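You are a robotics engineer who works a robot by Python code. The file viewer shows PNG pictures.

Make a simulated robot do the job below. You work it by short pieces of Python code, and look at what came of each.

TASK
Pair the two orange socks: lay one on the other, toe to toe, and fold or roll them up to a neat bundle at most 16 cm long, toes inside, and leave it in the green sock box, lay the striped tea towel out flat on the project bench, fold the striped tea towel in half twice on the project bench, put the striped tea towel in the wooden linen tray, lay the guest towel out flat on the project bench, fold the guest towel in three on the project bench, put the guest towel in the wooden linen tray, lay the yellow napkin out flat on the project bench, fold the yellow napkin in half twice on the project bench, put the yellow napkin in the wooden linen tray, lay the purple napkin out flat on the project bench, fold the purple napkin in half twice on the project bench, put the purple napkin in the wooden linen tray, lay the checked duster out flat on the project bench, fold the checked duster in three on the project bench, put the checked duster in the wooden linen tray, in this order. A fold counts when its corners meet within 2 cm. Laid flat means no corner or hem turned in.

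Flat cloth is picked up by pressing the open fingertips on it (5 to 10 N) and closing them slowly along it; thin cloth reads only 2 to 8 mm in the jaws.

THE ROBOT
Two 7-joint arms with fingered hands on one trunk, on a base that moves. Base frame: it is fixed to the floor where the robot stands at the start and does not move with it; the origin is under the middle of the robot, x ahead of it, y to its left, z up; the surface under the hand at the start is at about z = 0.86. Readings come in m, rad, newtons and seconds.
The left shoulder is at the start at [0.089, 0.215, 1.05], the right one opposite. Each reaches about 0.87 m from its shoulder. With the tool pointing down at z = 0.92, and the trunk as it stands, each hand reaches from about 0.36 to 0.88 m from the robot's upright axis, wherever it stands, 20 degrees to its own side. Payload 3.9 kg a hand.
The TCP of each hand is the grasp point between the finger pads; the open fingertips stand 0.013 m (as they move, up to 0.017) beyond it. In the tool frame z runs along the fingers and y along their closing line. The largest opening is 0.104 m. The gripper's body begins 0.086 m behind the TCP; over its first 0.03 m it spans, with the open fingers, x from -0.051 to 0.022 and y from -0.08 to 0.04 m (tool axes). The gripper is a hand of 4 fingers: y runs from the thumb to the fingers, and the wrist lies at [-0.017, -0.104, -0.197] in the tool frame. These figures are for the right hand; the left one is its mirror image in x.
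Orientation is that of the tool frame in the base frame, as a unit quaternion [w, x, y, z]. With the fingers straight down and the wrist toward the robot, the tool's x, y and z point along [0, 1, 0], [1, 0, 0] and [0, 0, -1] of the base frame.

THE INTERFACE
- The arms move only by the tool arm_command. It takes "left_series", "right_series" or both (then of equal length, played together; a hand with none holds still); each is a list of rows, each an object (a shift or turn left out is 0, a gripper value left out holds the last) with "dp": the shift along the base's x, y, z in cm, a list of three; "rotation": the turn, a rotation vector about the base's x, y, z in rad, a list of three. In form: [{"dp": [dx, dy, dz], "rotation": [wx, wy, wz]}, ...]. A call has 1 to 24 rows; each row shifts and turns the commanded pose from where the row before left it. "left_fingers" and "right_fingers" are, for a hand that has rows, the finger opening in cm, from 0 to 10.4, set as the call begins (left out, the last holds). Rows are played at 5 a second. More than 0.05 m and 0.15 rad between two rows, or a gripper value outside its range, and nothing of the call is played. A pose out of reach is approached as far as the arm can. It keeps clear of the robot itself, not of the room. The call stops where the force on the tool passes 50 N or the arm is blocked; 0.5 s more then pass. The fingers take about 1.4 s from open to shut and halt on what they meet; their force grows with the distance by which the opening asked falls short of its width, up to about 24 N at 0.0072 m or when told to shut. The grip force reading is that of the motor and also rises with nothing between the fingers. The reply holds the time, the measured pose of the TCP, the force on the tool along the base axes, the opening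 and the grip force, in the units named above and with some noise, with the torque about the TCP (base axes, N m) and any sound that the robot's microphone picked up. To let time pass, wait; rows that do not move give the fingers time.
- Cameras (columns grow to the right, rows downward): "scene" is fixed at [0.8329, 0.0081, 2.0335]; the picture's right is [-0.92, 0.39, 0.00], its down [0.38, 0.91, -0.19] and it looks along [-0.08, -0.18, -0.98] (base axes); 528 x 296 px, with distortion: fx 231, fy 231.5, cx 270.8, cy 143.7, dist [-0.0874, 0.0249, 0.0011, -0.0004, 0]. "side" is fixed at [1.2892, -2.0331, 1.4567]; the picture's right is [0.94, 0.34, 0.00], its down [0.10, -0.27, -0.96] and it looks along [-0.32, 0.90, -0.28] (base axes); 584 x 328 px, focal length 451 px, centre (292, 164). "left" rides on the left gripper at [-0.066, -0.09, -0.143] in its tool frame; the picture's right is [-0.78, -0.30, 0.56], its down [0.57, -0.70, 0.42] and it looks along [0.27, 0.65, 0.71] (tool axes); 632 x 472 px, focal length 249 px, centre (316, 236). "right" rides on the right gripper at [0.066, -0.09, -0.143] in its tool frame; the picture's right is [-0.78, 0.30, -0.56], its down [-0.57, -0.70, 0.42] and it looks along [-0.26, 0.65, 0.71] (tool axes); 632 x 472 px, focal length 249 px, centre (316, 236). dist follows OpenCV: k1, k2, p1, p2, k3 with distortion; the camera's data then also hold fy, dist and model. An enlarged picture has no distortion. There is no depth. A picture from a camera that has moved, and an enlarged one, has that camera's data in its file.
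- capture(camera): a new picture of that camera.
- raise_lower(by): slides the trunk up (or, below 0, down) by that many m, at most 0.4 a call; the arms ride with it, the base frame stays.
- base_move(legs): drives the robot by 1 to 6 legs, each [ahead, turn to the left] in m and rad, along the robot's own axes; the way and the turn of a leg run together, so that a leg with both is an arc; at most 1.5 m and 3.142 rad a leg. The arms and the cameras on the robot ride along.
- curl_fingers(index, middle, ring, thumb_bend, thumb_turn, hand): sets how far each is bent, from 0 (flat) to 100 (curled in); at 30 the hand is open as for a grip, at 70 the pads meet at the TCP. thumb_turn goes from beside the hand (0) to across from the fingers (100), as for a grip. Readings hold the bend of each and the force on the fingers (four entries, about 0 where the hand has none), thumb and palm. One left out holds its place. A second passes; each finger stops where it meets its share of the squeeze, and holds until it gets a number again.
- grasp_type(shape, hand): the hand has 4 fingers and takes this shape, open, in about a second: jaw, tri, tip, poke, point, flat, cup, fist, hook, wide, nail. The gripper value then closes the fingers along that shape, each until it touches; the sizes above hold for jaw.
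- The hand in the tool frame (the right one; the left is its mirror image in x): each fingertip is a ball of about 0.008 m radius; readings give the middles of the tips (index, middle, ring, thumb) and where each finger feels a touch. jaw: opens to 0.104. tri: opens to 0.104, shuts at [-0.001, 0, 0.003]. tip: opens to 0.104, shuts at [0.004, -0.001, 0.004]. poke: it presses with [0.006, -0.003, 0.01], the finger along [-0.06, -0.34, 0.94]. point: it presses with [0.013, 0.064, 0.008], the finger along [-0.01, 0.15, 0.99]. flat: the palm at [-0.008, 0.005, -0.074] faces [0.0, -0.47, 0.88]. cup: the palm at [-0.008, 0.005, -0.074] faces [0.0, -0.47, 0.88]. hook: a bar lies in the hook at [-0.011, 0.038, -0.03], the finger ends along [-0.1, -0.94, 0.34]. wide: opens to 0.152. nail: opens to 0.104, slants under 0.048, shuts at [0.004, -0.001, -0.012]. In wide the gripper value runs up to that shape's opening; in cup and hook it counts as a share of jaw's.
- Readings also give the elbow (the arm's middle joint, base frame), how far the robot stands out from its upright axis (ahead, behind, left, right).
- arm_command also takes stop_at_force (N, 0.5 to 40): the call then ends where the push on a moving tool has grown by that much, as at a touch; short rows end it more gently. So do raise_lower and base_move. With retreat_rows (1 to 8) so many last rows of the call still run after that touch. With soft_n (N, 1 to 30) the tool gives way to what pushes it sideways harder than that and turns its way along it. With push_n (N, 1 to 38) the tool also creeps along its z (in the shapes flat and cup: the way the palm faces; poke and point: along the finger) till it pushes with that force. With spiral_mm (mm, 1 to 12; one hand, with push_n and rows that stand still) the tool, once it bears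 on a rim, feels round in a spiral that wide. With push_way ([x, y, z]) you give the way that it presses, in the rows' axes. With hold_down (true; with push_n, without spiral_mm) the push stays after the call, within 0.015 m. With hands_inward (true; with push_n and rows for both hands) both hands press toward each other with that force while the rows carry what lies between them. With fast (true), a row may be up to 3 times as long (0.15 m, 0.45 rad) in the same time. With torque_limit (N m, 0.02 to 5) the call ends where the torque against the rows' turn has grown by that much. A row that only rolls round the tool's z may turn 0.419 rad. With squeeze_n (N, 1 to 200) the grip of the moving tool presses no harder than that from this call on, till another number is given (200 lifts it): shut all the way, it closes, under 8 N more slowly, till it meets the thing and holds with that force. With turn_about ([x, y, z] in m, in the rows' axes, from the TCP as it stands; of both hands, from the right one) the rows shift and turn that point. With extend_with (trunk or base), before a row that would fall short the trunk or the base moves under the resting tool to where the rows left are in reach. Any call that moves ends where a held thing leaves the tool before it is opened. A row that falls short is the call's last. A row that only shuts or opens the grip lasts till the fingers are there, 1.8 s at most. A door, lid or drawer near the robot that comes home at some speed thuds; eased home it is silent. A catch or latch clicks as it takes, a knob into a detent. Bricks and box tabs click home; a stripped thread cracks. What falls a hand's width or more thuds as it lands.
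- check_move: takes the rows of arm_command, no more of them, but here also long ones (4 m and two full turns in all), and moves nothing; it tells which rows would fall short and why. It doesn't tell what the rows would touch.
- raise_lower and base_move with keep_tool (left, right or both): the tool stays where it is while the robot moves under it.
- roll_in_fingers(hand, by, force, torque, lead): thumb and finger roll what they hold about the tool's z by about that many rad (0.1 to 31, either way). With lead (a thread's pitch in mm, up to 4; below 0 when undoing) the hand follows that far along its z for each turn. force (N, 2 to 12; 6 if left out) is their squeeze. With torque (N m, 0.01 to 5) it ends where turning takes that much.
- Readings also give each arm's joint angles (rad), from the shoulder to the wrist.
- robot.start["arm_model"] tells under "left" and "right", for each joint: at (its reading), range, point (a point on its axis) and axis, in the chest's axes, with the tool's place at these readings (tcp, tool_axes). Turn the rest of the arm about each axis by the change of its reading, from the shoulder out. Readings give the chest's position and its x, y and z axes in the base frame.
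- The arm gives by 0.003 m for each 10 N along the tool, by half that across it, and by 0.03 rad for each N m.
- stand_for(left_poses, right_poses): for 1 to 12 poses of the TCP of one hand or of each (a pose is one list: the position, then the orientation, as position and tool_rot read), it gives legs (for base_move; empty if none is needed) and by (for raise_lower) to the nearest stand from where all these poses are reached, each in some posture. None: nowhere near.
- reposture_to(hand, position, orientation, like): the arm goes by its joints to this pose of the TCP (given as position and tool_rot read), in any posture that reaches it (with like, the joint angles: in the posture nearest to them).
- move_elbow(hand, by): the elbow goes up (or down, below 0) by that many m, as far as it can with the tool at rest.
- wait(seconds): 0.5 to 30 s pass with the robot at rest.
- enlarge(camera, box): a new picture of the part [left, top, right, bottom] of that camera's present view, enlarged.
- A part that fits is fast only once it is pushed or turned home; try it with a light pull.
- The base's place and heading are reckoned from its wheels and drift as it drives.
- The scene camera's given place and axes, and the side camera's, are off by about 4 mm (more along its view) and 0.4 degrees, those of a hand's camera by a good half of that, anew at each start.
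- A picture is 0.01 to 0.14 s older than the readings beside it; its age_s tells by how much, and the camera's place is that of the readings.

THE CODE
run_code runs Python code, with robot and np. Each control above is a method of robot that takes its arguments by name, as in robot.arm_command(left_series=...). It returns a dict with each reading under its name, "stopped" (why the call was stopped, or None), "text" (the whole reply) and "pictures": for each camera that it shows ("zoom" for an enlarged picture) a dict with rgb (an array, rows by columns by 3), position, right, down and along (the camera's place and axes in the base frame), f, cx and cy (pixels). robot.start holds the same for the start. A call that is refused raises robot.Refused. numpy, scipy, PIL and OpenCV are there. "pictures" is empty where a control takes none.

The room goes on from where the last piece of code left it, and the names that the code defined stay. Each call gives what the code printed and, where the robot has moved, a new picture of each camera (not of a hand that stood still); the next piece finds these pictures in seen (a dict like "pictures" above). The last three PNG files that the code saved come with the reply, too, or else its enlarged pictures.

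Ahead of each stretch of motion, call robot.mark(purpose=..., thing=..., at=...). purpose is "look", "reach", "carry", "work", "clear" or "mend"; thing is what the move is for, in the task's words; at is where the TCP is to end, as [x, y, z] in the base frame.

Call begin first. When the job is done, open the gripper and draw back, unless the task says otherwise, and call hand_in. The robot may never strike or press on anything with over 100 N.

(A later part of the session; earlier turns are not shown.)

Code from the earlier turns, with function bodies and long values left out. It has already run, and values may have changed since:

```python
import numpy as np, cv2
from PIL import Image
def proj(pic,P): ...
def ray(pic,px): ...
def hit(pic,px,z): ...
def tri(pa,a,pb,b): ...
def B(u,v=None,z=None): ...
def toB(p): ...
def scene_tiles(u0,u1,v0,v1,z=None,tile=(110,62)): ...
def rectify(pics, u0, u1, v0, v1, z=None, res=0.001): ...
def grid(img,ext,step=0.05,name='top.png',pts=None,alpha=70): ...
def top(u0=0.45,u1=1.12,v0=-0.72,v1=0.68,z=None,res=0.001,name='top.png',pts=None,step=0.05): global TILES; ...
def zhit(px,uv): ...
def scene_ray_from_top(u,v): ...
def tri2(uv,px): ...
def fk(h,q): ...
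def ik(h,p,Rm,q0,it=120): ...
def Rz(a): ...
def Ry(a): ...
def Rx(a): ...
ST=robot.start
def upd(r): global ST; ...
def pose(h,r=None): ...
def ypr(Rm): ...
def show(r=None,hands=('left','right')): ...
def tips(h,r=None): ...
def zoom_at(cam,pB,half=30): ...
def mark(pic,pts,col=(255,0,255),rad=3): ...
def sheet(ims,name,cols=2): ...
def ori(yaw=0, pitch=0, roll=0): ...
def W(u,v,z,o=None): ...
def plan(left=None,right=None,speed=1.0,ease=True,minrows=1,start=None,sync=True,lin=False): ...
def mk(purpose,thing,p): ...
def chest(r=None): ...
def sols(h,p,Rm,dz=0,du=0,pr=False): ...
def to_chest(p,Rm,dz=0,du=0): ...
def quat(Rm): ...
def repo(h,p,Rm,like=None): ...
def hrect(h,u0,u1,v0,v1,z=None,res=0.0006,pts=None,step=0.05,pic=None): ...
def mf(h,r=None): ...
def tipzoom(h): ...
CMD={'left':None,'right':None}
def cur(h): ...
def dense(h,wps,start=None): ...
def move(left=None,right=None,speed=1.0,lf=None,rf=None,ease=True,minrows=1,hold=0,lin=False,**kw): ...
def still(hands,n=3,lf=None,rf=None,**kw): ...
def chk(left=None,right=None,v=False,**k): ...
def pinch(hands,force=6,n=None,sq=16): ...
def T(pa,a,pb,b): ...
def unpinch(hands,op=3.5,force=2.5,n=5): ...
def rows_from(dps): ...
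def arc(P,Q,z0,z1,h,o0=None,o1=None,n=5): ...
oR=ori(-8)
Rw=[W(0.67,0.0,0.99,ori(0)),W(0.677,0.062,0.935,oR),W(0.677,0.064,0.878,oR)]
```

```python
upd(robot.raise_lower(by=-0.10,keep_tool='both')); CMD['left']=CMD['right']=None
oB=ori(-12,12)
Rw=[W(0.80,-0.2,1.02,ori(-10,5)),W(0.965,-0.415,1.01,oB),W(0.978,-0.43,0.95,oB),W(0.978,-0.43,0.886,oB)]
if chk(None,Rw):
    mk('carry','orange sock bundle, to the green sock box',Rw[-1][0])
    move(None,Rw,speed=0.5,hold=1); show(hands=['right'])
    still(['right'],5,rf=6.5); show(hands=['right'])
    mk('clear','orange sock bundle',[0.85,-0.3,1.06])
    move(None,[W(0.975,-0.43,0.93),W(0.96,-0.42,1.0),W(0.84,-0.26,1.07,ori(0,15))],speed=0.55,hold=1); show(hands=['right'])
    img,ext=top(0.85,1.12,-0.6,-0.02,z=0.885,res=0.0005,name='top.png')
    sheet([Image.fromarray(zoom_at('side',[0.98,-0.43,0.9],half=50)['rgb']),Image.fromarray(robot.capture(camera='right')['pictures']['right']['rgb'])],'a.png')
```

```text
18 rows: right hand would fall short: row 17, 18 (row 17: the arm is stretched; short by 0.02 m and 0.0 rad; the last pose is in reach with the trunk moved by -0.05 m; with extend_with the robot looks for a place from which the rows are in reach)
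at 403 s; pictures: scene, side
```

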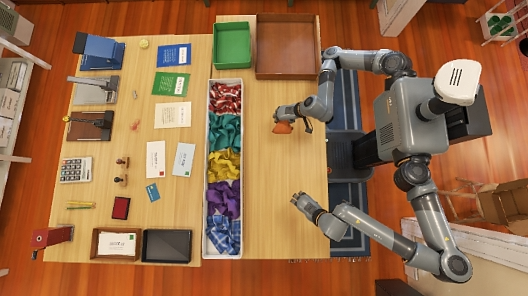

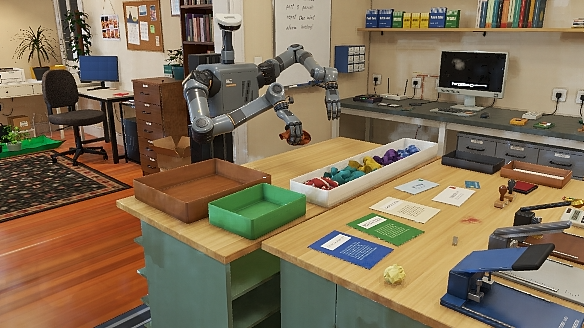

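```python
for oB,tg in ((ori(-20,16),[0.974,-0.42,0.889]),(ori(-22,19),[0.975,-0.412,0.892])):
    Rw=[W(0.80,-0.2,1.02,ori(-12,7)),W(0.96,-0.405,1.01,oB),W(tg[0],tg[1],0.95,oB),W(*tg,oB)]
    if chk(None,Rw):
        mk('carry','orange sock bundle, to the green sock box',Rw[-1][0])
        move(None,Rw,speed=0.5,hold=1); show(hands=['right'])
        still(['right'],5,rf=6.2); show(hands=['right'])
        mk('clear','orange sock bundle',[0.84,-0.26,1.07])
        move(None,[W(tg[0],tg[1],0.93),W(0.96,-0.41,1.0),W(0.84,-0.26,1.07,ori(0,15))],speed=0.55,hold=1); show(hands=['right'])
        img,ext=top(0.85,1.12,-0.6,-0.02,z=0.885,res=0.0005,name='top.png')
        sheet([Image.fromarray(zoom_at('side',[0.98,-0.43,0.9],half=50)['rgb']),Image.fromarray(robot.capture(camera='right')['pictures']['right']['rgb'])],'a.png')
        break
```

```text
t 409.6 stopped None
 right p [ 0.9729 -0.419   0.8891] ypr [-20.1 -16.2   0.1] F [ 0.  -0.5  0. ] open 0.0214 gf 0.7 ff [0.0, 0.0, 0.0, 0.1, 0.0, 0.0] elb [ 0.49 -0.28  1.09]
t 411.5 stopped None
 right p [ 0.9727 -0.4195  0.8892] ypr [-20.1 -16.3  -0.1] F [-0.5 -0.4 -0.6] open 0.0635 gf 0.0 ff [0.0, 0.0, 0.0, 0.0, 0.0, 0.0] elb [ 0.49 -0.28  1.09]
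t 414.9 stopped None
 right p [ 0.8395 -0.2601  1.0712] ypr [ -0.2 -15.1  -0.3] F [-0.5 -1.   0. ] open 0.0636 gf 0.0 ff [0.0, 0.1, 0.0, 0.1, 0.0, 0.0] elb [ 0.38 -0.4   1.12]
at 415 s; pictures: scene, right, side, top.png, a.png
```

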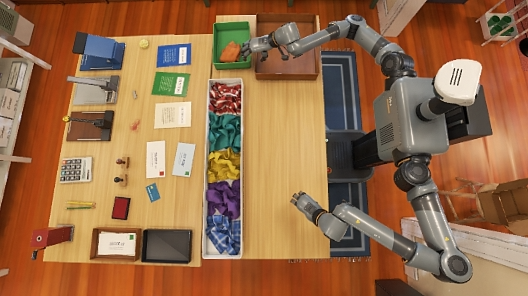

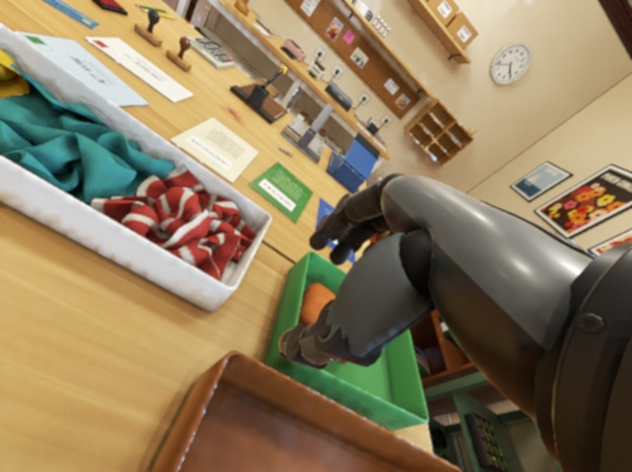

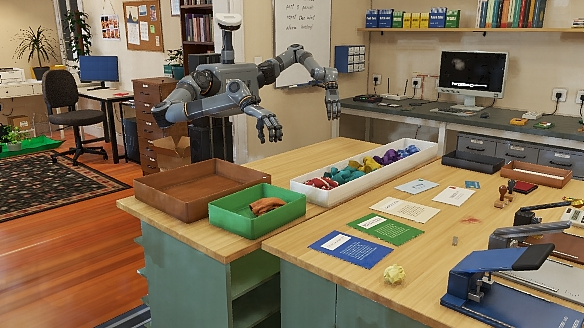

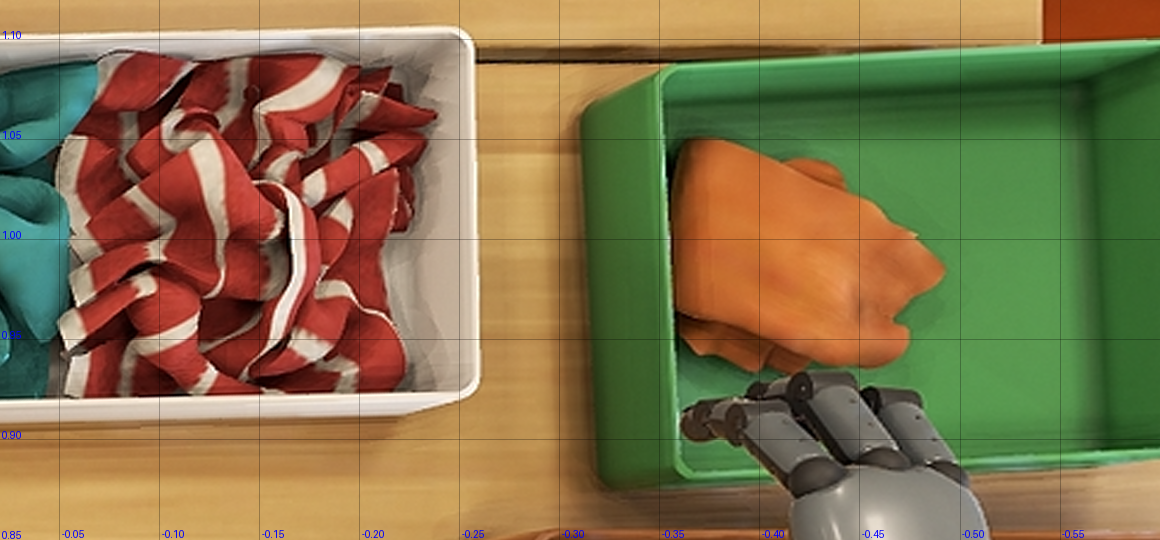

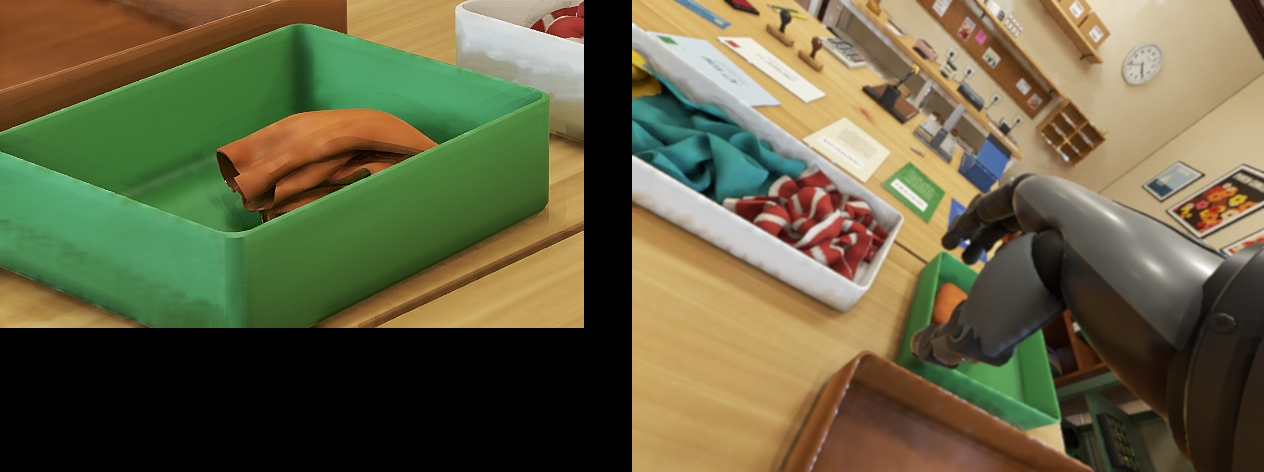

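```python
open('/workdir/notes.txt','w').write('socks done t=415. bench frame helpers B/toB, move, still, pinch, unpinch, top, chk, repo, sols\n')
img,ext=rectify(scene_tiles(0.9,1.11,-0.26,-0.02,z=0.89,tile=(56,32)),0.9,1.11,-0.26,-0.02,z=0.89,res=0.0003); a=grid(img,ext,name='top.png',alpha=25,step=0.02)
zs=zoom_at('side',[1.0,-0.13,0.9],half=34); zr=robot.enlarge(camera='right',box=[80,150,280,300])['pictures']['zoom']
sheet([Image.fromarray(z['rgb']) for z in (zs,zr)],'a.png')
```

```text
at 415 s; pictures: top.png, a.png
```

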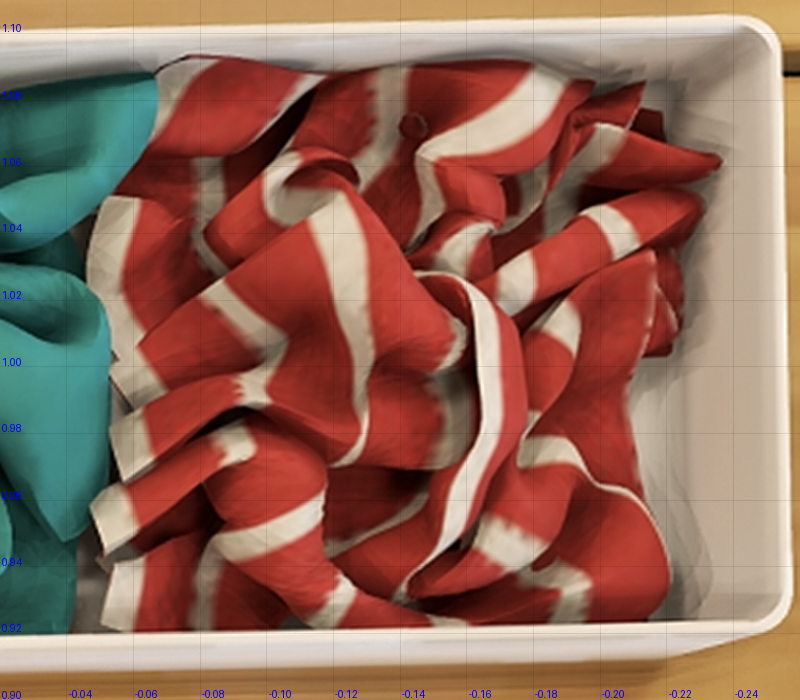

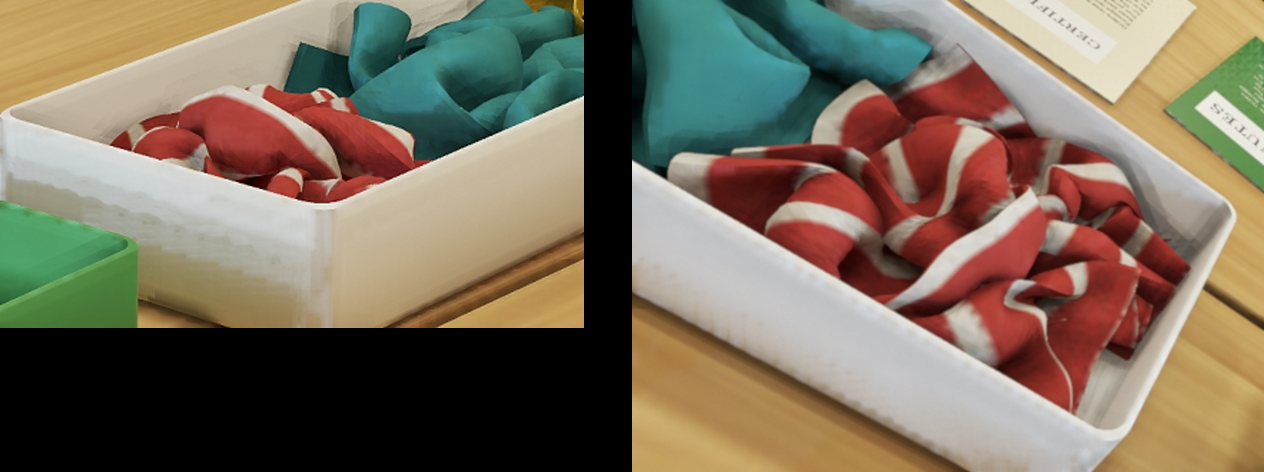

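```python
SCN=robot.start['pictures']['scene']
def TS(uv,z,pic,px):
    p=B(uv[0],uv[1],z); d1=p-SCN['position']; d1/=np.linalg.norm(d1); d2=ray(pic,px)
    t=np.linalg.lstsq(np.stack([d1,-d2],1),pic['position']-SCN['position'],rcond=None)[0]
    p1=SCN['position']+t[0]*d1; p2=pic['position']+t[1]*d2
    return np.round(toB((p1+p2)/2),3),round(float(np.linalg.norm(p1-p2)),4)
print('ridge1 apex',TS((1.034,-0.215),0.89,zr,(505,266)))
print('ridge1 stripe',TS((1.015,-0.187),0.89,zr,(435,275)))
print('ridge2 apex',TS((1.05,-0.228),0.89,zr,(535,285)))
print('ridge2 stripe',TS((1.045,-0.203),0.89,zr,(432,232)))
print('central',TS((1.027,-0.155),0.89,zr,(398,190)))
print('farleft corner',TS((1.092,-0.077),0.89,zr,(326,45)))
print('arch',TS((0.962,-0.21),0.89,zr,(413,315)))
print('left edge ridge',TS((0.958,-0.048),0.89,zr,(40,156)))
print('left edge ridge',TS((0.982,-0.054),0.89,zr,(103,150)))
print('left edge ridge',TS((1.05,-0.052),0.89,zr,(215,82)))
```

```text
ridge1 apex (array([ 1.03 , -0.206,  0.904]), 0.0047)
ridge1 stripe (array([ 1.012, -0.183,  0.89 ]), 0.0086)
ridge2 apex (array([ 1.049, -0.227,  0.887]), 0.0059)
ridge2 stripe (array([ 1.03 , -0.179,  0.908]), 0.0337)
central (array([ 1.021, -0.144,  0.913]), 0.0028)
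farleft corner (array([ 1.085, -0.068,  0.911]), 0.0035)
arch (array([ 0.953, -0.188,  0.926]), 0.0108)
left edge ridge (array([ 0.953, -0.043,  0.892]), 0.0124)
left edge ridge (array([ 0.977, -0.05 ,  0.886]), 0.0144)
left edge ridge (array([ 1.046, -0.048,  0.887]), 0.0127)
at 415 s; pictures: none, as the robot has not moved
```

```python
mk('reach','striped tea towel, right hem',[1.018,-0.188,0.888])
upd(robot.raise_lower(by=-0.08)); CMD['left']=CMD['right']=None; show()
oT=ori(18,22)
Rw=[W(0.93,-0.21,0.995,ori(10,20)),W(1.012,-0.19,0.958,oT)]
if chk(None,Rw+[W(1.018,-0.188,0.886)]):
    move(None,Rw,speed=0.5,rf=2.9,hold=1); show(hands=['right'])
    pic=robot.capture(camera='right')['pictures']['right']
    sheet([mark(pic,[(1.03,-0.206,0.904),(1.018,-0.188,0.888),(0.997,-0.195,0.87)]),Image.fromarray(zoom_at('side',[1.0,-0.18,0.92],half=34)['rgb'])],'a.png')
```

```text
t 416.4 stopped None
 left  p [0.6175 0.381  0.9526] ypr [-40.3  -0.3   0.3] F [-0.6 -0.7 -0.6] open 0.0233 gf 0.0 ff [0.0, 0.0, 0.0, 0.0, 0.0, 0.1] elb [0.22 0.56 1.23]
 right p [ 0.8401 -0.2606  0.9907] ypr [ -0.2 -15.1  -0.3] F [0.2 0.6 0.7] open 0.0636 gf 0.0 ff [0.0, 0.0, 0.0, 0.1, 0.1, 0.0] elb [ 0.38 -0.4   1.04]
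t 418.9 stopped None
 right p [ 1.0127 -0.1905  0.9584] ypr [ 18.4 -22.   -0.2] F [-0.8 -0.2  0. ] open 0.0296 gf 0.1 ff [0.0, 0.0, 0.0, 0.1, 0.0, 0.0] elb [ 0.51 -0.28  1.05]
at 419 s; pictures: scene, right, left, side, a.png
```

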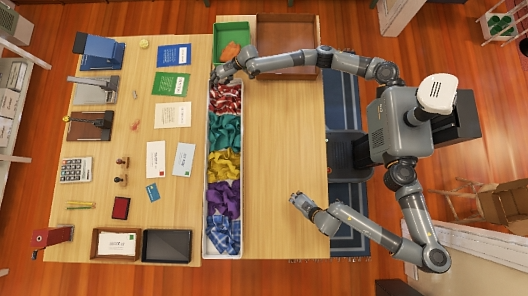

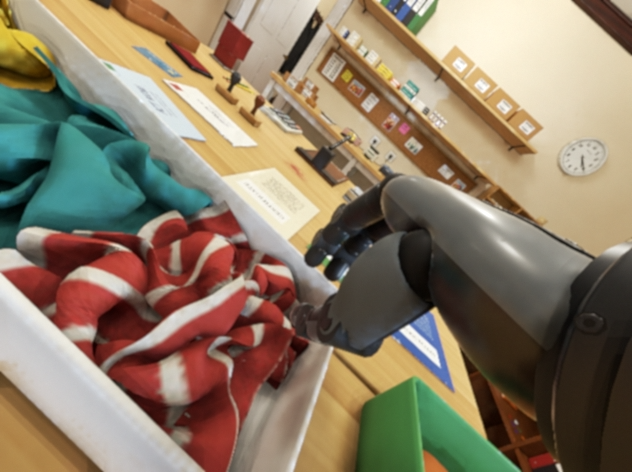

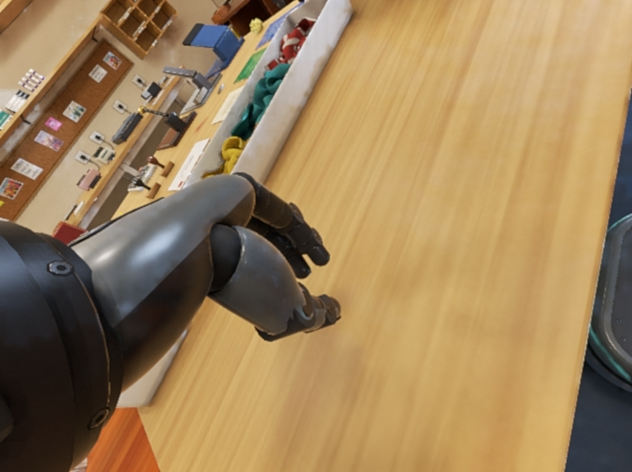

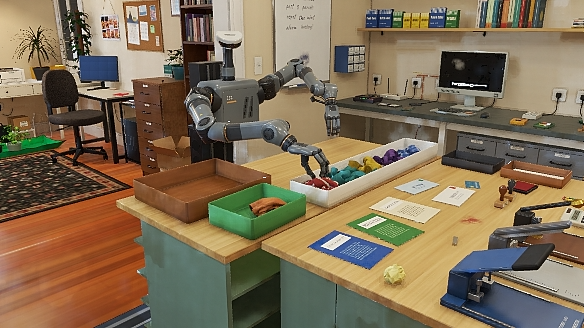

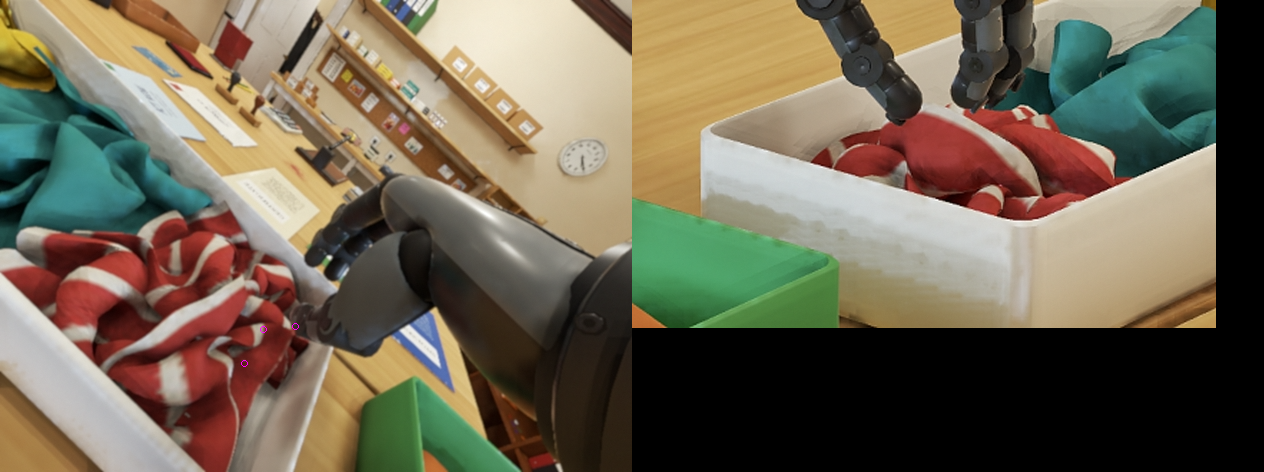

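```python
move(None,[W(1.017,-0.191,0.91)],speed=0.4)
move(None,[W(1.018,-0.191,0.885)],speed=0.3,stop_at_force=4); show(hands=['right'])
still(['right'],7,rf=0,squeeze_n=7); still(['right'],2,squeeze_n=20); show(hands=['right'])
mk('carry','striped tea towel, out of the bin',[0.93,-0.14,1.1])
move(None,[W(1.012,-0.188,0.93),W(0.995,-0.17,1.0)],speed=0.4,hold=2); print(mf('right'))
if np.linalg.norm(mf('right'))<2:
    move(None,[W(0.985,-0.15,1.09,ori(12,22))],speed=0.45,hold=2); print(mf('right'))
sheet([Image.fromarray(zoom_at('side',[0.99,-0.15,0.98],half=60)['rgb']),Image.fromarray(robot.capture(camera='right')['pictures']['right']['rgb'])],'a.png')
```

```text
STOPPED: stopped in row 2 (right hand): the force on the tool changed by as much as was asked; the commanded pose now lies on the row's line, as far along as the tool got
t 421.6 stopped stopped in row 2 (right hand): the force on the tool changed by as much as was asked; the commanded pose now lies on the row's line, as far along as the tool got
 right p [ 1.0178 -0.1903  0.8941] ypr [ 18.4 -22.   -0.2] F [-0.2  0.2  0.3] open 0.028 gf 0.2 ff [0.1, 0.0, 0.1, 0.0, 0.0, 0.0] elb [ 0.51 -0.26  1.03]
t 424.1 stopped None
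 right p [ 1.0178 -0.1902  0.8944] ypr [ 18.4 -22.   -0.2] F [-0.4 -0.4  0.3] open 0.0 gf 19.9 ff [0.0, 0.0, 0.1, 0.0, 0.0, 0.1] elb [ 0.51 -0.26  1.03]
[0.2 0.  0. ]
[-0.3 -0.1  0.3]
at 428 s; pictures: scene, right, left, side, a.png
```

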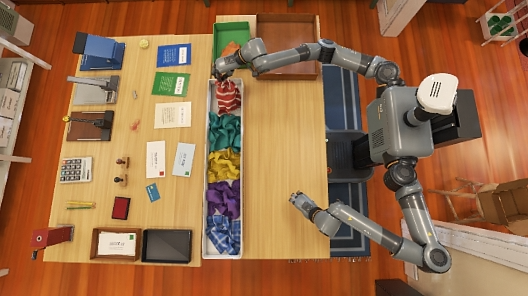

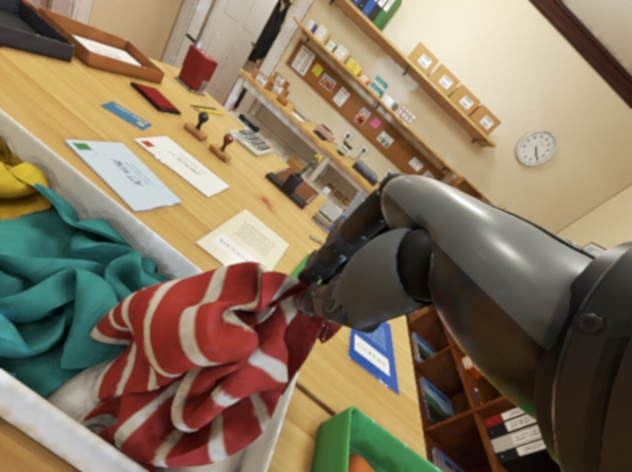

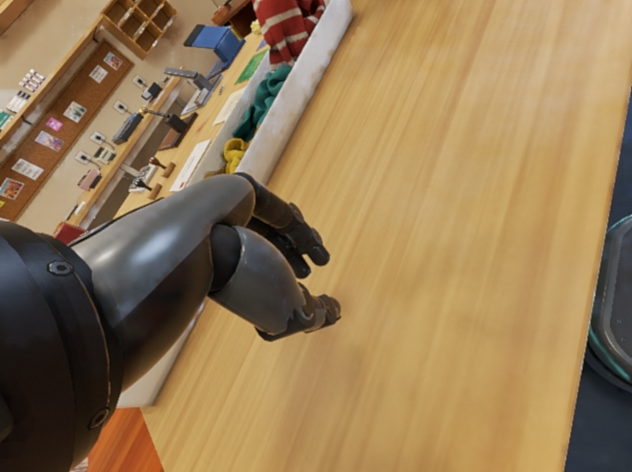

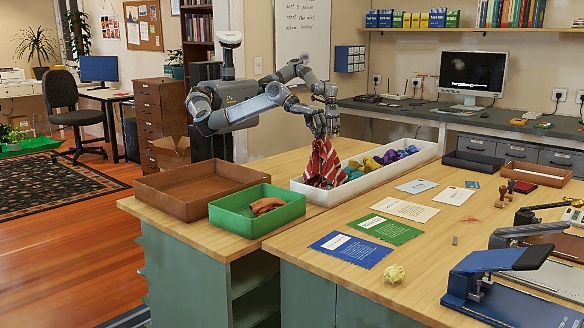

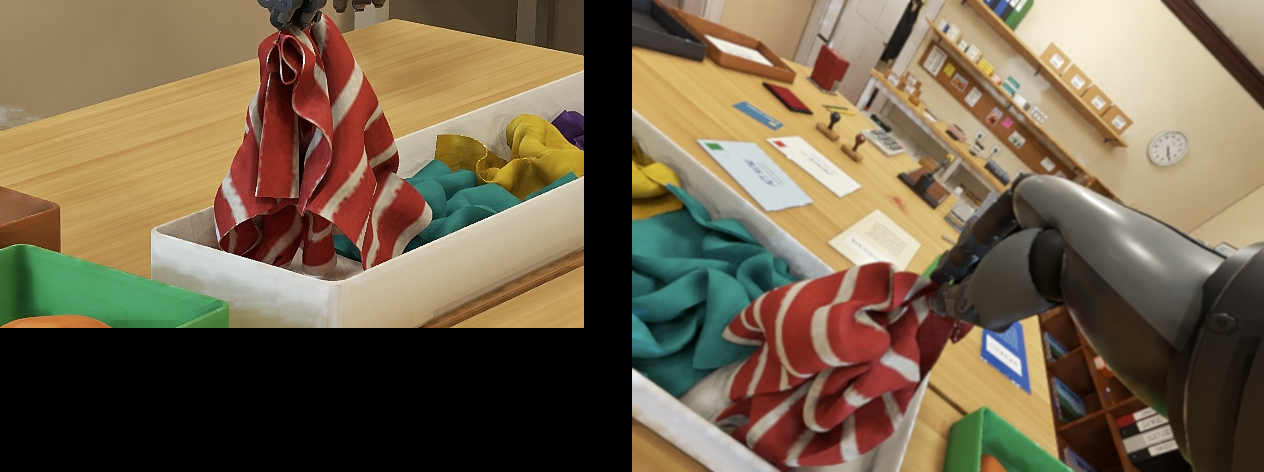

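```python
mk('carry','striped tea towel, to the project bench',[0.74,-0.02,1.28])
upd(robot.raise_lower(by=0.1)); print(np.round(toB(ST['right_ft_force']),1))
if np.linalg.norm(ST['right_ft_force'])<2.2:
    upd(robot.raise_lower(by=0.09)); print(np.round(toB(ST['right_ft_force']),1),ST['chest position'])
    CMD['left']=CMD['right']=None
    Rw=[W(0.9,-0.11,1.32,ori(15,20)),W(0.75,-0.04,1.30,ori(20,12))]
    if np.linalg.norm(ST['right_ft_force'])<2.2 and chk(None,Rw):
        move(None,Rw,speed=0.5,hold=4)
show()
sheet([Image.fromarray(zoom_at('side',[0.75,-0.04,1.11],half=85)['rgb']),Image.fromarray(robot.capture(camera='left')['pictures']['left']['rgb']),Image.fromarray(robot.enlarge(camera='right',box=[100,200,460,470])['pictures']['zoom']['rgb']),Image.fromarray(zoom_at('scene',[0.75,-0.04,1.1],half=45)['rgb'])],'a.png')
```

```text
[-0.6 -0.  -0.7]
[ 0.1  0.3 -0.2] [0.1865, 0.0005, 1.3193]
t 435.4 stopped None
 left  p [0.619  0.3794 1.1465] ypr [-40.4  -0.5   0.1] F [ 0.3 -0.1  0.2] open 0.0233 gf 0.0 ff [0.0, 0.1, 0.0, 0.1, 0.0, 0.0] elb [0.22 0.56 1.43]
 right p [ 0.7494 -0.0375  1.3036] ypr [ 20.  -11.9  -0.1] F [-0.4 -0.7  0.5] open 0.0 gf 20.8 ff [0.0, 0.1, 0.0, 0.1, 0.0, 0.0] elb [ 0.46 -0.34  1.26]
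at 436 s; pictures: scene, right, left, side, a.png
```

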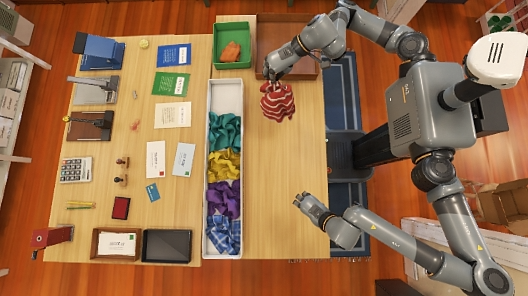

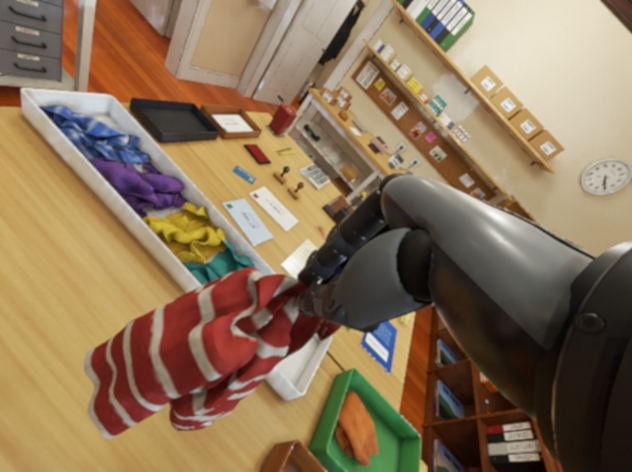

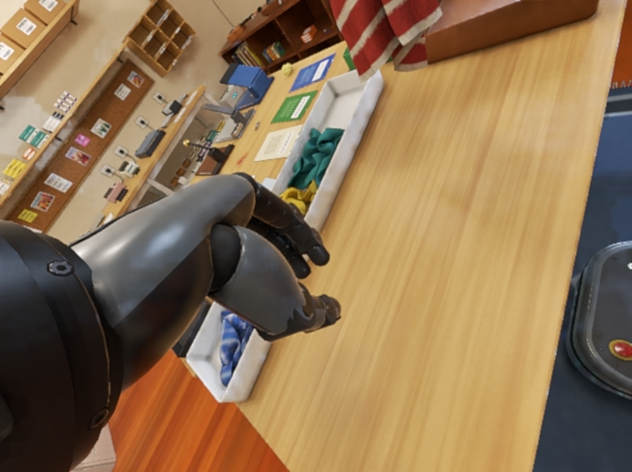

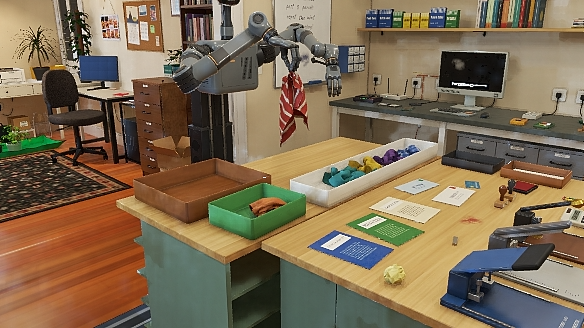

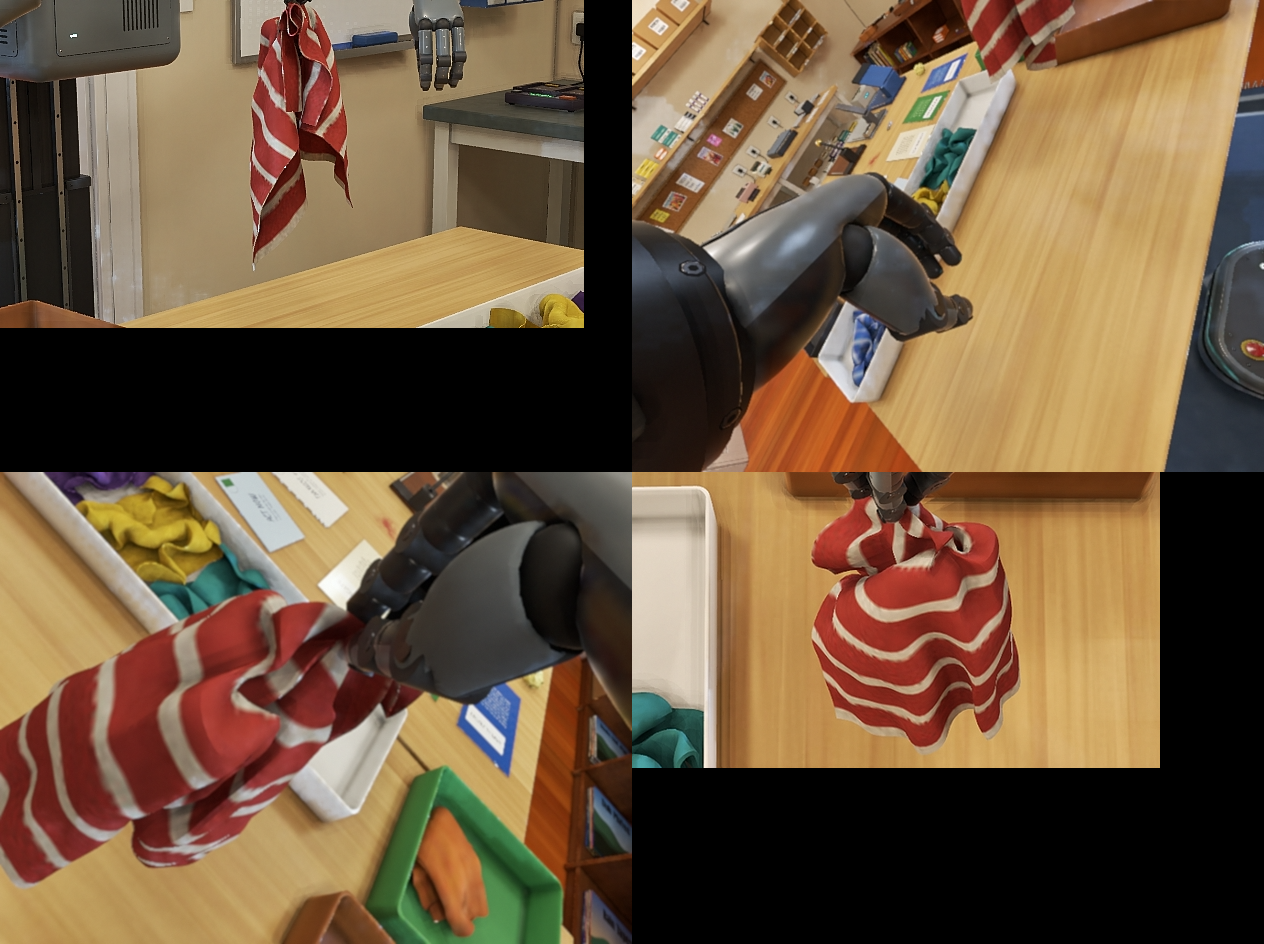

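```python
import inspect
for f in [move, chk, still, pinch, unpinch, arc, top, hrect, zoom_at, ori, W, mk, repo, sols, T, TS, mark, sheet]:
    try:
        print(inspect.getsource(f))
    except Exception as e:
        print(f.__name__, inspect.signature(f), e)
show()
ims=[]
for cam in ['scene','side']:
    z=zoom_at(cam,(0.75,-0.03,1.1),0.3)
    print(type(z))
```

```text
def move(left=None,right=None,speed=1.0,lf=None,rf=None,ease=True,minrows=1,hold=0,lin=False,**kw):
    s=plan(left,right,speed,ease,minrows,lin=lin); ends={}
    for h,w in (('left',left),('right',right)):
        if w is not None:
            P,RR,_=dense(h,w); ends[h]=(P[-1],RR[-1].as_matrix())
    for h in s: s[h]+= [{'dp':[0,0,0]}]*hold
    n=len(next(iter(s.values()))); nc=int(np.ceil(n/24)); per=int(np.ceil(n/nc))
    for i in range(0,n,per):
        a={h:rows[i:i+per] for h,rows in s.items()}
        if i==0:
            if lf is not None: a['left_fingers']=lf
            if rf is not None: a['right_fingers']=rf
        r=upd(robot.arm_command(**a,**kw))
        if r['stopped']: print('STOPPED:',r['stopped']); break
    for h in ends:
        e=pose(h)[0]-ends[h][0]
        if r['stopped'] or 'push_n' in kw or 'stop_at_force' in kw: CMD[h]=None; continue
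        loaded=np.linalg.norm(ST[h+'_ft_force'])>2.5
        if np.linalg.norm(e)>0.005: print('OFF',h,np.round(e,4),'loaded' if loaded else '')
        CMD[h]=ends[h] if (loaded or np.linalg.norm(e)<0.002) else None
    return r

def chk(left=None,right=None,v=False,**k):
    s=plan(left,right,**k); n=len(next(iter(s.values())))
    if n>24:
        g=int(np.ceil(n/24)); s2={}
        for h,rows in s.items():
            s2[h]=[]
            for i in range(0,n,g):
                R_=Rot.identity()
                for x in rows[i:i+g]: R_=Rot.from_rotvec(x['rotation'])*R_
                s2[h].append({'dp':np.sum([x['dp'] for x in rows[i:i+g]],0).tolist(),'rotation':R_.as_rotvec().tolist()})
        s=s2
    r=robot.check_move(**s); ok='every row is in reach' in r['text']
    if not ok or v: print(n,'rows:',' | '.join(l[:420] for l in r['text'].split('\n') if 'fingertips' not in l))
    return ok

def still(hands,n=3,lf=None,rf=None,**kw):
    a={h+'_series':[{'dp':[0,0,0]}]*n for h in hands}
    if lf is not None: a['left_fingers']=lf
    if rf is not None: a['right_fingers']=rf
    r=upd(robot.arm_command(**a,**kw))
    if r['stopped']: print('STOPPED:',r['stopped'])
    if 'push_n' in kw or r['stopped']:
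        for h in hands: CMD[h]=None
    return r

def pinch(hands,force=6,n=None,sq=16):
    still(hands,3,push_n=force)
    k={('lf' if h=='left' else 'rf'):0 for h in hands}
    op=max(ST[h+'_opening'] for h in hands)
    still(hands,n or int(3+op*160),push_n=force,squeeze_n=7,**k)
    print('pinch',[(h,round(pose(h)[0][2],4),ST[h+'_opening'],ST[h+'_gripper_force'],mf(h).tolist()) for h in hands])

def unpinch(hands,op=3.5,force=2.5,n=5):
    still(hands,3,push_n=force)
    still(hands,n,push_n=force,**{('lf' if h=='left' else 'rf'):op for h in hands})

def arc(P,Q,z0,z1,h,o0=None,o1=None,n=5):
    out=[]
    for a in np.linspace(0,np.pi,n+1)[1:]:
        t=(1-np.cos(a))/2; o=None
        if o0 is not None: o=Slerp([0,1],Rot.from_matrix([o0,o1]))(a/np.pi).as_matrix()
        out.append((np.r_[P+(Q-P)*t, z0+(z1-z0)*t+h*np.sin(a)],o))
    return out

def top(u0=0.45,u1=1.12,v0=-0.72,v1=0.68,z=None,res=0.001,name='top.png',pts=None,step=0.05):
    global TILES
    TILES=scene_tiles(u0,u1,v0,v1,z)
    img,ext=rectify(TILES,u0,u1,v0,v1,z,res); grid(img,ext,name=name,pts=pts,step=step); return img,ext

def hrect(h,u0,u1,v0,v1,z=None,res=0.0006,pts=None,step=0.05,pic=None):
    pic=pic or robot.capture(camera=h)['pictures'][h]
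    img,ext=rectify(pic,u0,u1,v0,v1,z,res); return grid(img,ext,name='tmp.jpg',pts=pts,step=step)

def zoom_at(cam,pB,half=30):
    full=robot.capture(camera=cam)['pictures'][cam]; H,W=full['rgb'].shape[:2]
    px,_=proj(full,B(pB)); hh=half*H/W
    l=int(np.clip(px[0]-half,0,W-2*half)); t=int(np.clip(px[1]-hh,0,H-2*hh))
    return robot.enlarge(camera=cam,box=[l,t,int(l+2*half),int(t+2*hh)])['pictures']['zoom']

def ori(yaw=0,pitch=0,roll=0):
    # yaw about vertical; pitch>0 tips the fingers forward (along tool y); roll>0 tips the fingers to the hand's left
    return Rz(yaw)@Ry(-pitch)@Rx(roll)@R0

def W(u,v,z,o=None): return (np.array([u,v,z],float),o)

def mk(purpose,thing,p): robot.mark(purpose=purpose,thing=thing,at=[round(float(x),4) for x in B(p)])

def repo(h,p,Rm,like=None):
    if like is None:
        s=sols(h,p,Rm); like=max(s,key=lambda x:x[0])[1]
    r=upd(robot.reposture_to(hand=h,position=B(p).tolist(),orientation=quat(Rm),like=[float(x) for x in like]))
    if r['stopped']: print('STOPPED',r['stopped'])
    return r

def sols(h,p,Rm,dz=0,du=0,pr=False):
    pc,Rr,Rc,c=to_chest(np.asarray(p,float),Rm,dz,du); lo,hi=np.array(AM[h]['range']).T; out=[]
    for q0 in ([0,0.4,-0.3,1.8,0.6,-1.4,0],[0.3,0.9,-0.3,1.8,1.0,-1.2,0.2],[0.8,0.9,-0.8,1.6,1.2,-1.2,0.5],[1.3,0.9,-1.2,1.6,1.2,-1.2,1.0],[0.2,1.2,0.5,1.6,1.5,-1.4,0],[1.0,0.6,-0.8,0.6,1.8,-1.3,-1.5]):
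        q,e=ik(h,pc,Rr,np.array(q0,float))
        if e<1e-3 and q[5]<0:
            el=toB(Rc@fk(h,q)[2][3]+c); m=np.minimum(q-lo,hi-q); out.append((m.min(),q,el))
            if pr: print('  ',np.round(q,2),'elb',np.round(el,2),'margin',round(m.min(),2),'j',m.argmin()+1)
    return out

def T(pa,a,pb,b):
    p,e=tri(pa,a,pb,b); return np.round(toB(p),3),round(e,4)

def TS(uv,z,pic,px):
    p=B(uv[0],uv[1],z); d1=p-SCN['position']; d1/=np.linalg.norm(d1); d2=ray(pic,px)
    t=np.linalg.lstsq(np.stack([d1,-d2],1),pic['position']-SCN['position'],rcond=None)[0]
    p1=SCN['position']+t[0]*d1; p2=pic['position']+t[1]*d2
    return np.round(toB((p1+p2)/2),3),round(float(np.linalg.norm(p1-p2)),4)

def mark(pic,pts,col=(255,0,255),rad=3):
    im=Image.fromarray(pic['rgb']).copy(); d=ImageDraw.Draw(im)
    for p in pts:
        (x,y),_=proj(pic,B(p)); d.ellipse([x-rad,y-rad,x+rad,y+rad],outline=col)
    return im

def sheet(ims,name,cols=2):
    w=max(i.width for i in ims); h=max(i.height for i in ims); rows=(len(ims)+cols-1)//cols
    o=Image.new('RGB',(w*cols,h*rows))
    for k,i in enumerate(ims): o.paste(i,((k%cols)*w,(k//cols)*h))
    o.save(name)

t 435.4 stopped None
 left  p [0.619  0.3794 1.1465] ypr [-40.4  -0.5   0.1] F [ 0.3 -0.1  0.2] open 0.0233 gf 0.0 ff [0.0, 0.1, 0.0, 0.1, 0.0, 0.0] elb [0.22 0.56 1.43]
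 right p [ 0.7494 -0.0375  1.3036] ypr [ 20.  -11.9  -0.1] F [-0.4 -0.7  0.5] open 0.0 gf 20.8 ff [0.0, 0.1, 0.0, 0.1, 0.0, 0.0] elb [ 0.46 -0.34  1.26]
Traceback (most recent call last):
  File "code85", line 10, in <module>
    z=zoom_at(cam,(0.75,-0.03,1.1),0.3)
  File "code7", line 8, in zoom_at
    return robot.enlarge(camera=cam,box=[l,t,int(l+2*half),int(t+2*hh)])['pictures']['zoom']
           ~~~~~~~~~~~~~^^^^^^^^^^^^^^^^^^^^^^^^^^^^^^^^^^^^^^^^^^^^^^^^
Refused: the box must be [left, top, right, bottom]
at 437 s; pictures: none, as the robot has not moved
```

```python
a=zoom_at('scene',(0.75,-0.03,1.1),70); b=zoom_at('side',(0.75,-0.03,1.1),90)
c=robot.capture(camera='left')['pictures']['left']; d=robot.capture(camera='right')['pictures']['right']
sheet([Image.fromarray(x['rgb']) for x in (a,b,c,d)],'s.png')
img,ext=top()
```

```text
at 437 s; pictures: s.png, top.png
```

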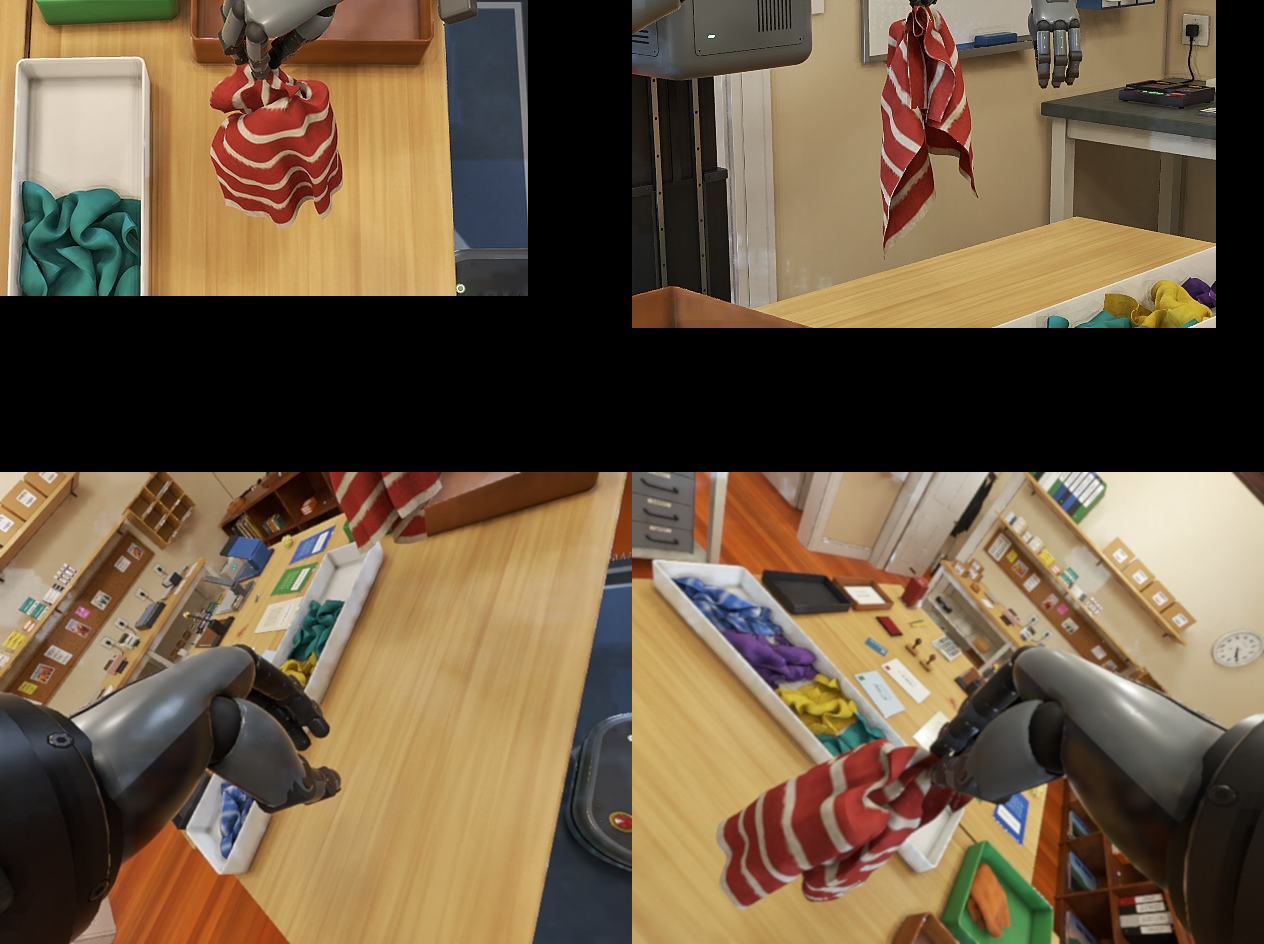

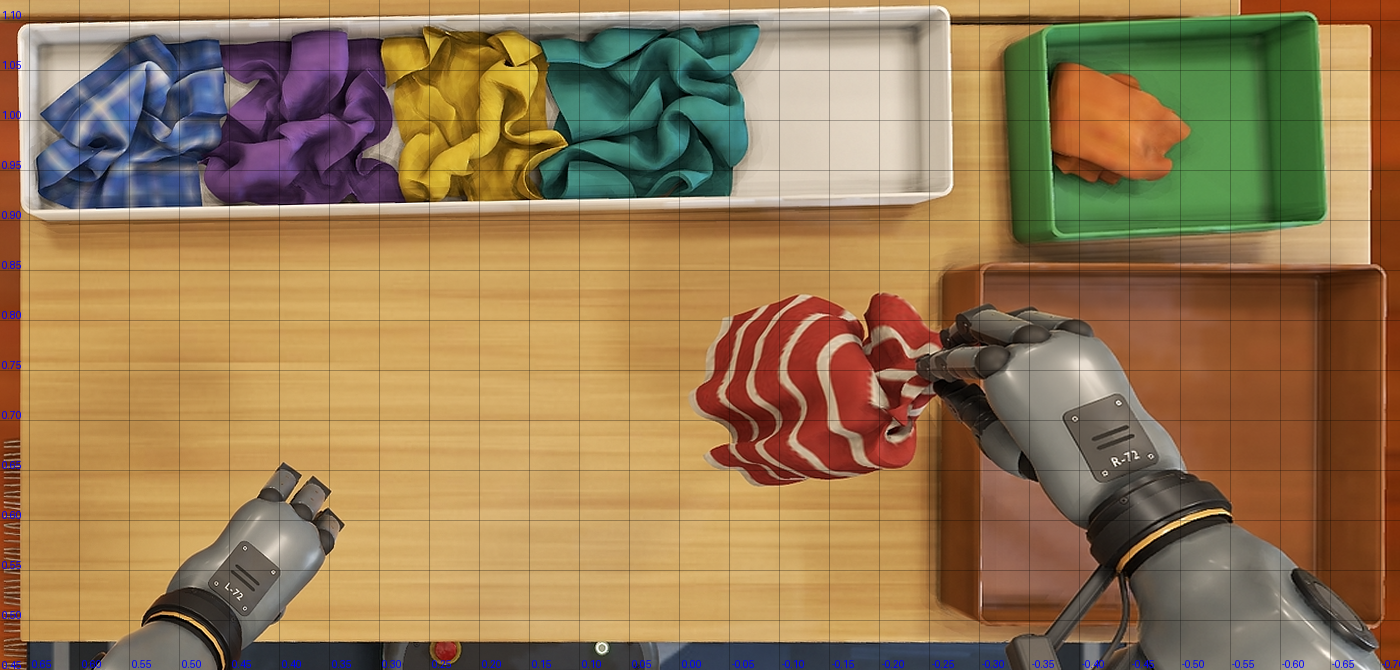

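```python
a=zoom_at('scene',(0.74,-0.02,1.05),36); b=zoom_at('side',(0.74,-0.03,1.02),45)
d=robot.capture(camera='right')['pictures']['right']; c=robot.capture(camera='left')['pictures']['left']
d2=robot.enlarge(camera='right',box=[70,250,350,460])['pictures']['zoom']
c2=robot.enlarge(camera='left',box=[310,0,470,120])['pictures']['zoom']
sheet([Image.fromarray(x['rgb']) for x in (a,b,c2,d2)],'s.png')
print(toB(b['position']),toB(a['position']),toB(d['position']),toB(c['position']))
```

```text
[ 1.97512355 -1.37637902  1.4567    ] [0.76496883 0.32956139 2.0335    ] [ 0.61801277 -0.01508097  1.4239    ] [0.50769545 0.38866951 1.2893    ]
at 437 s; pictures: s.png
```

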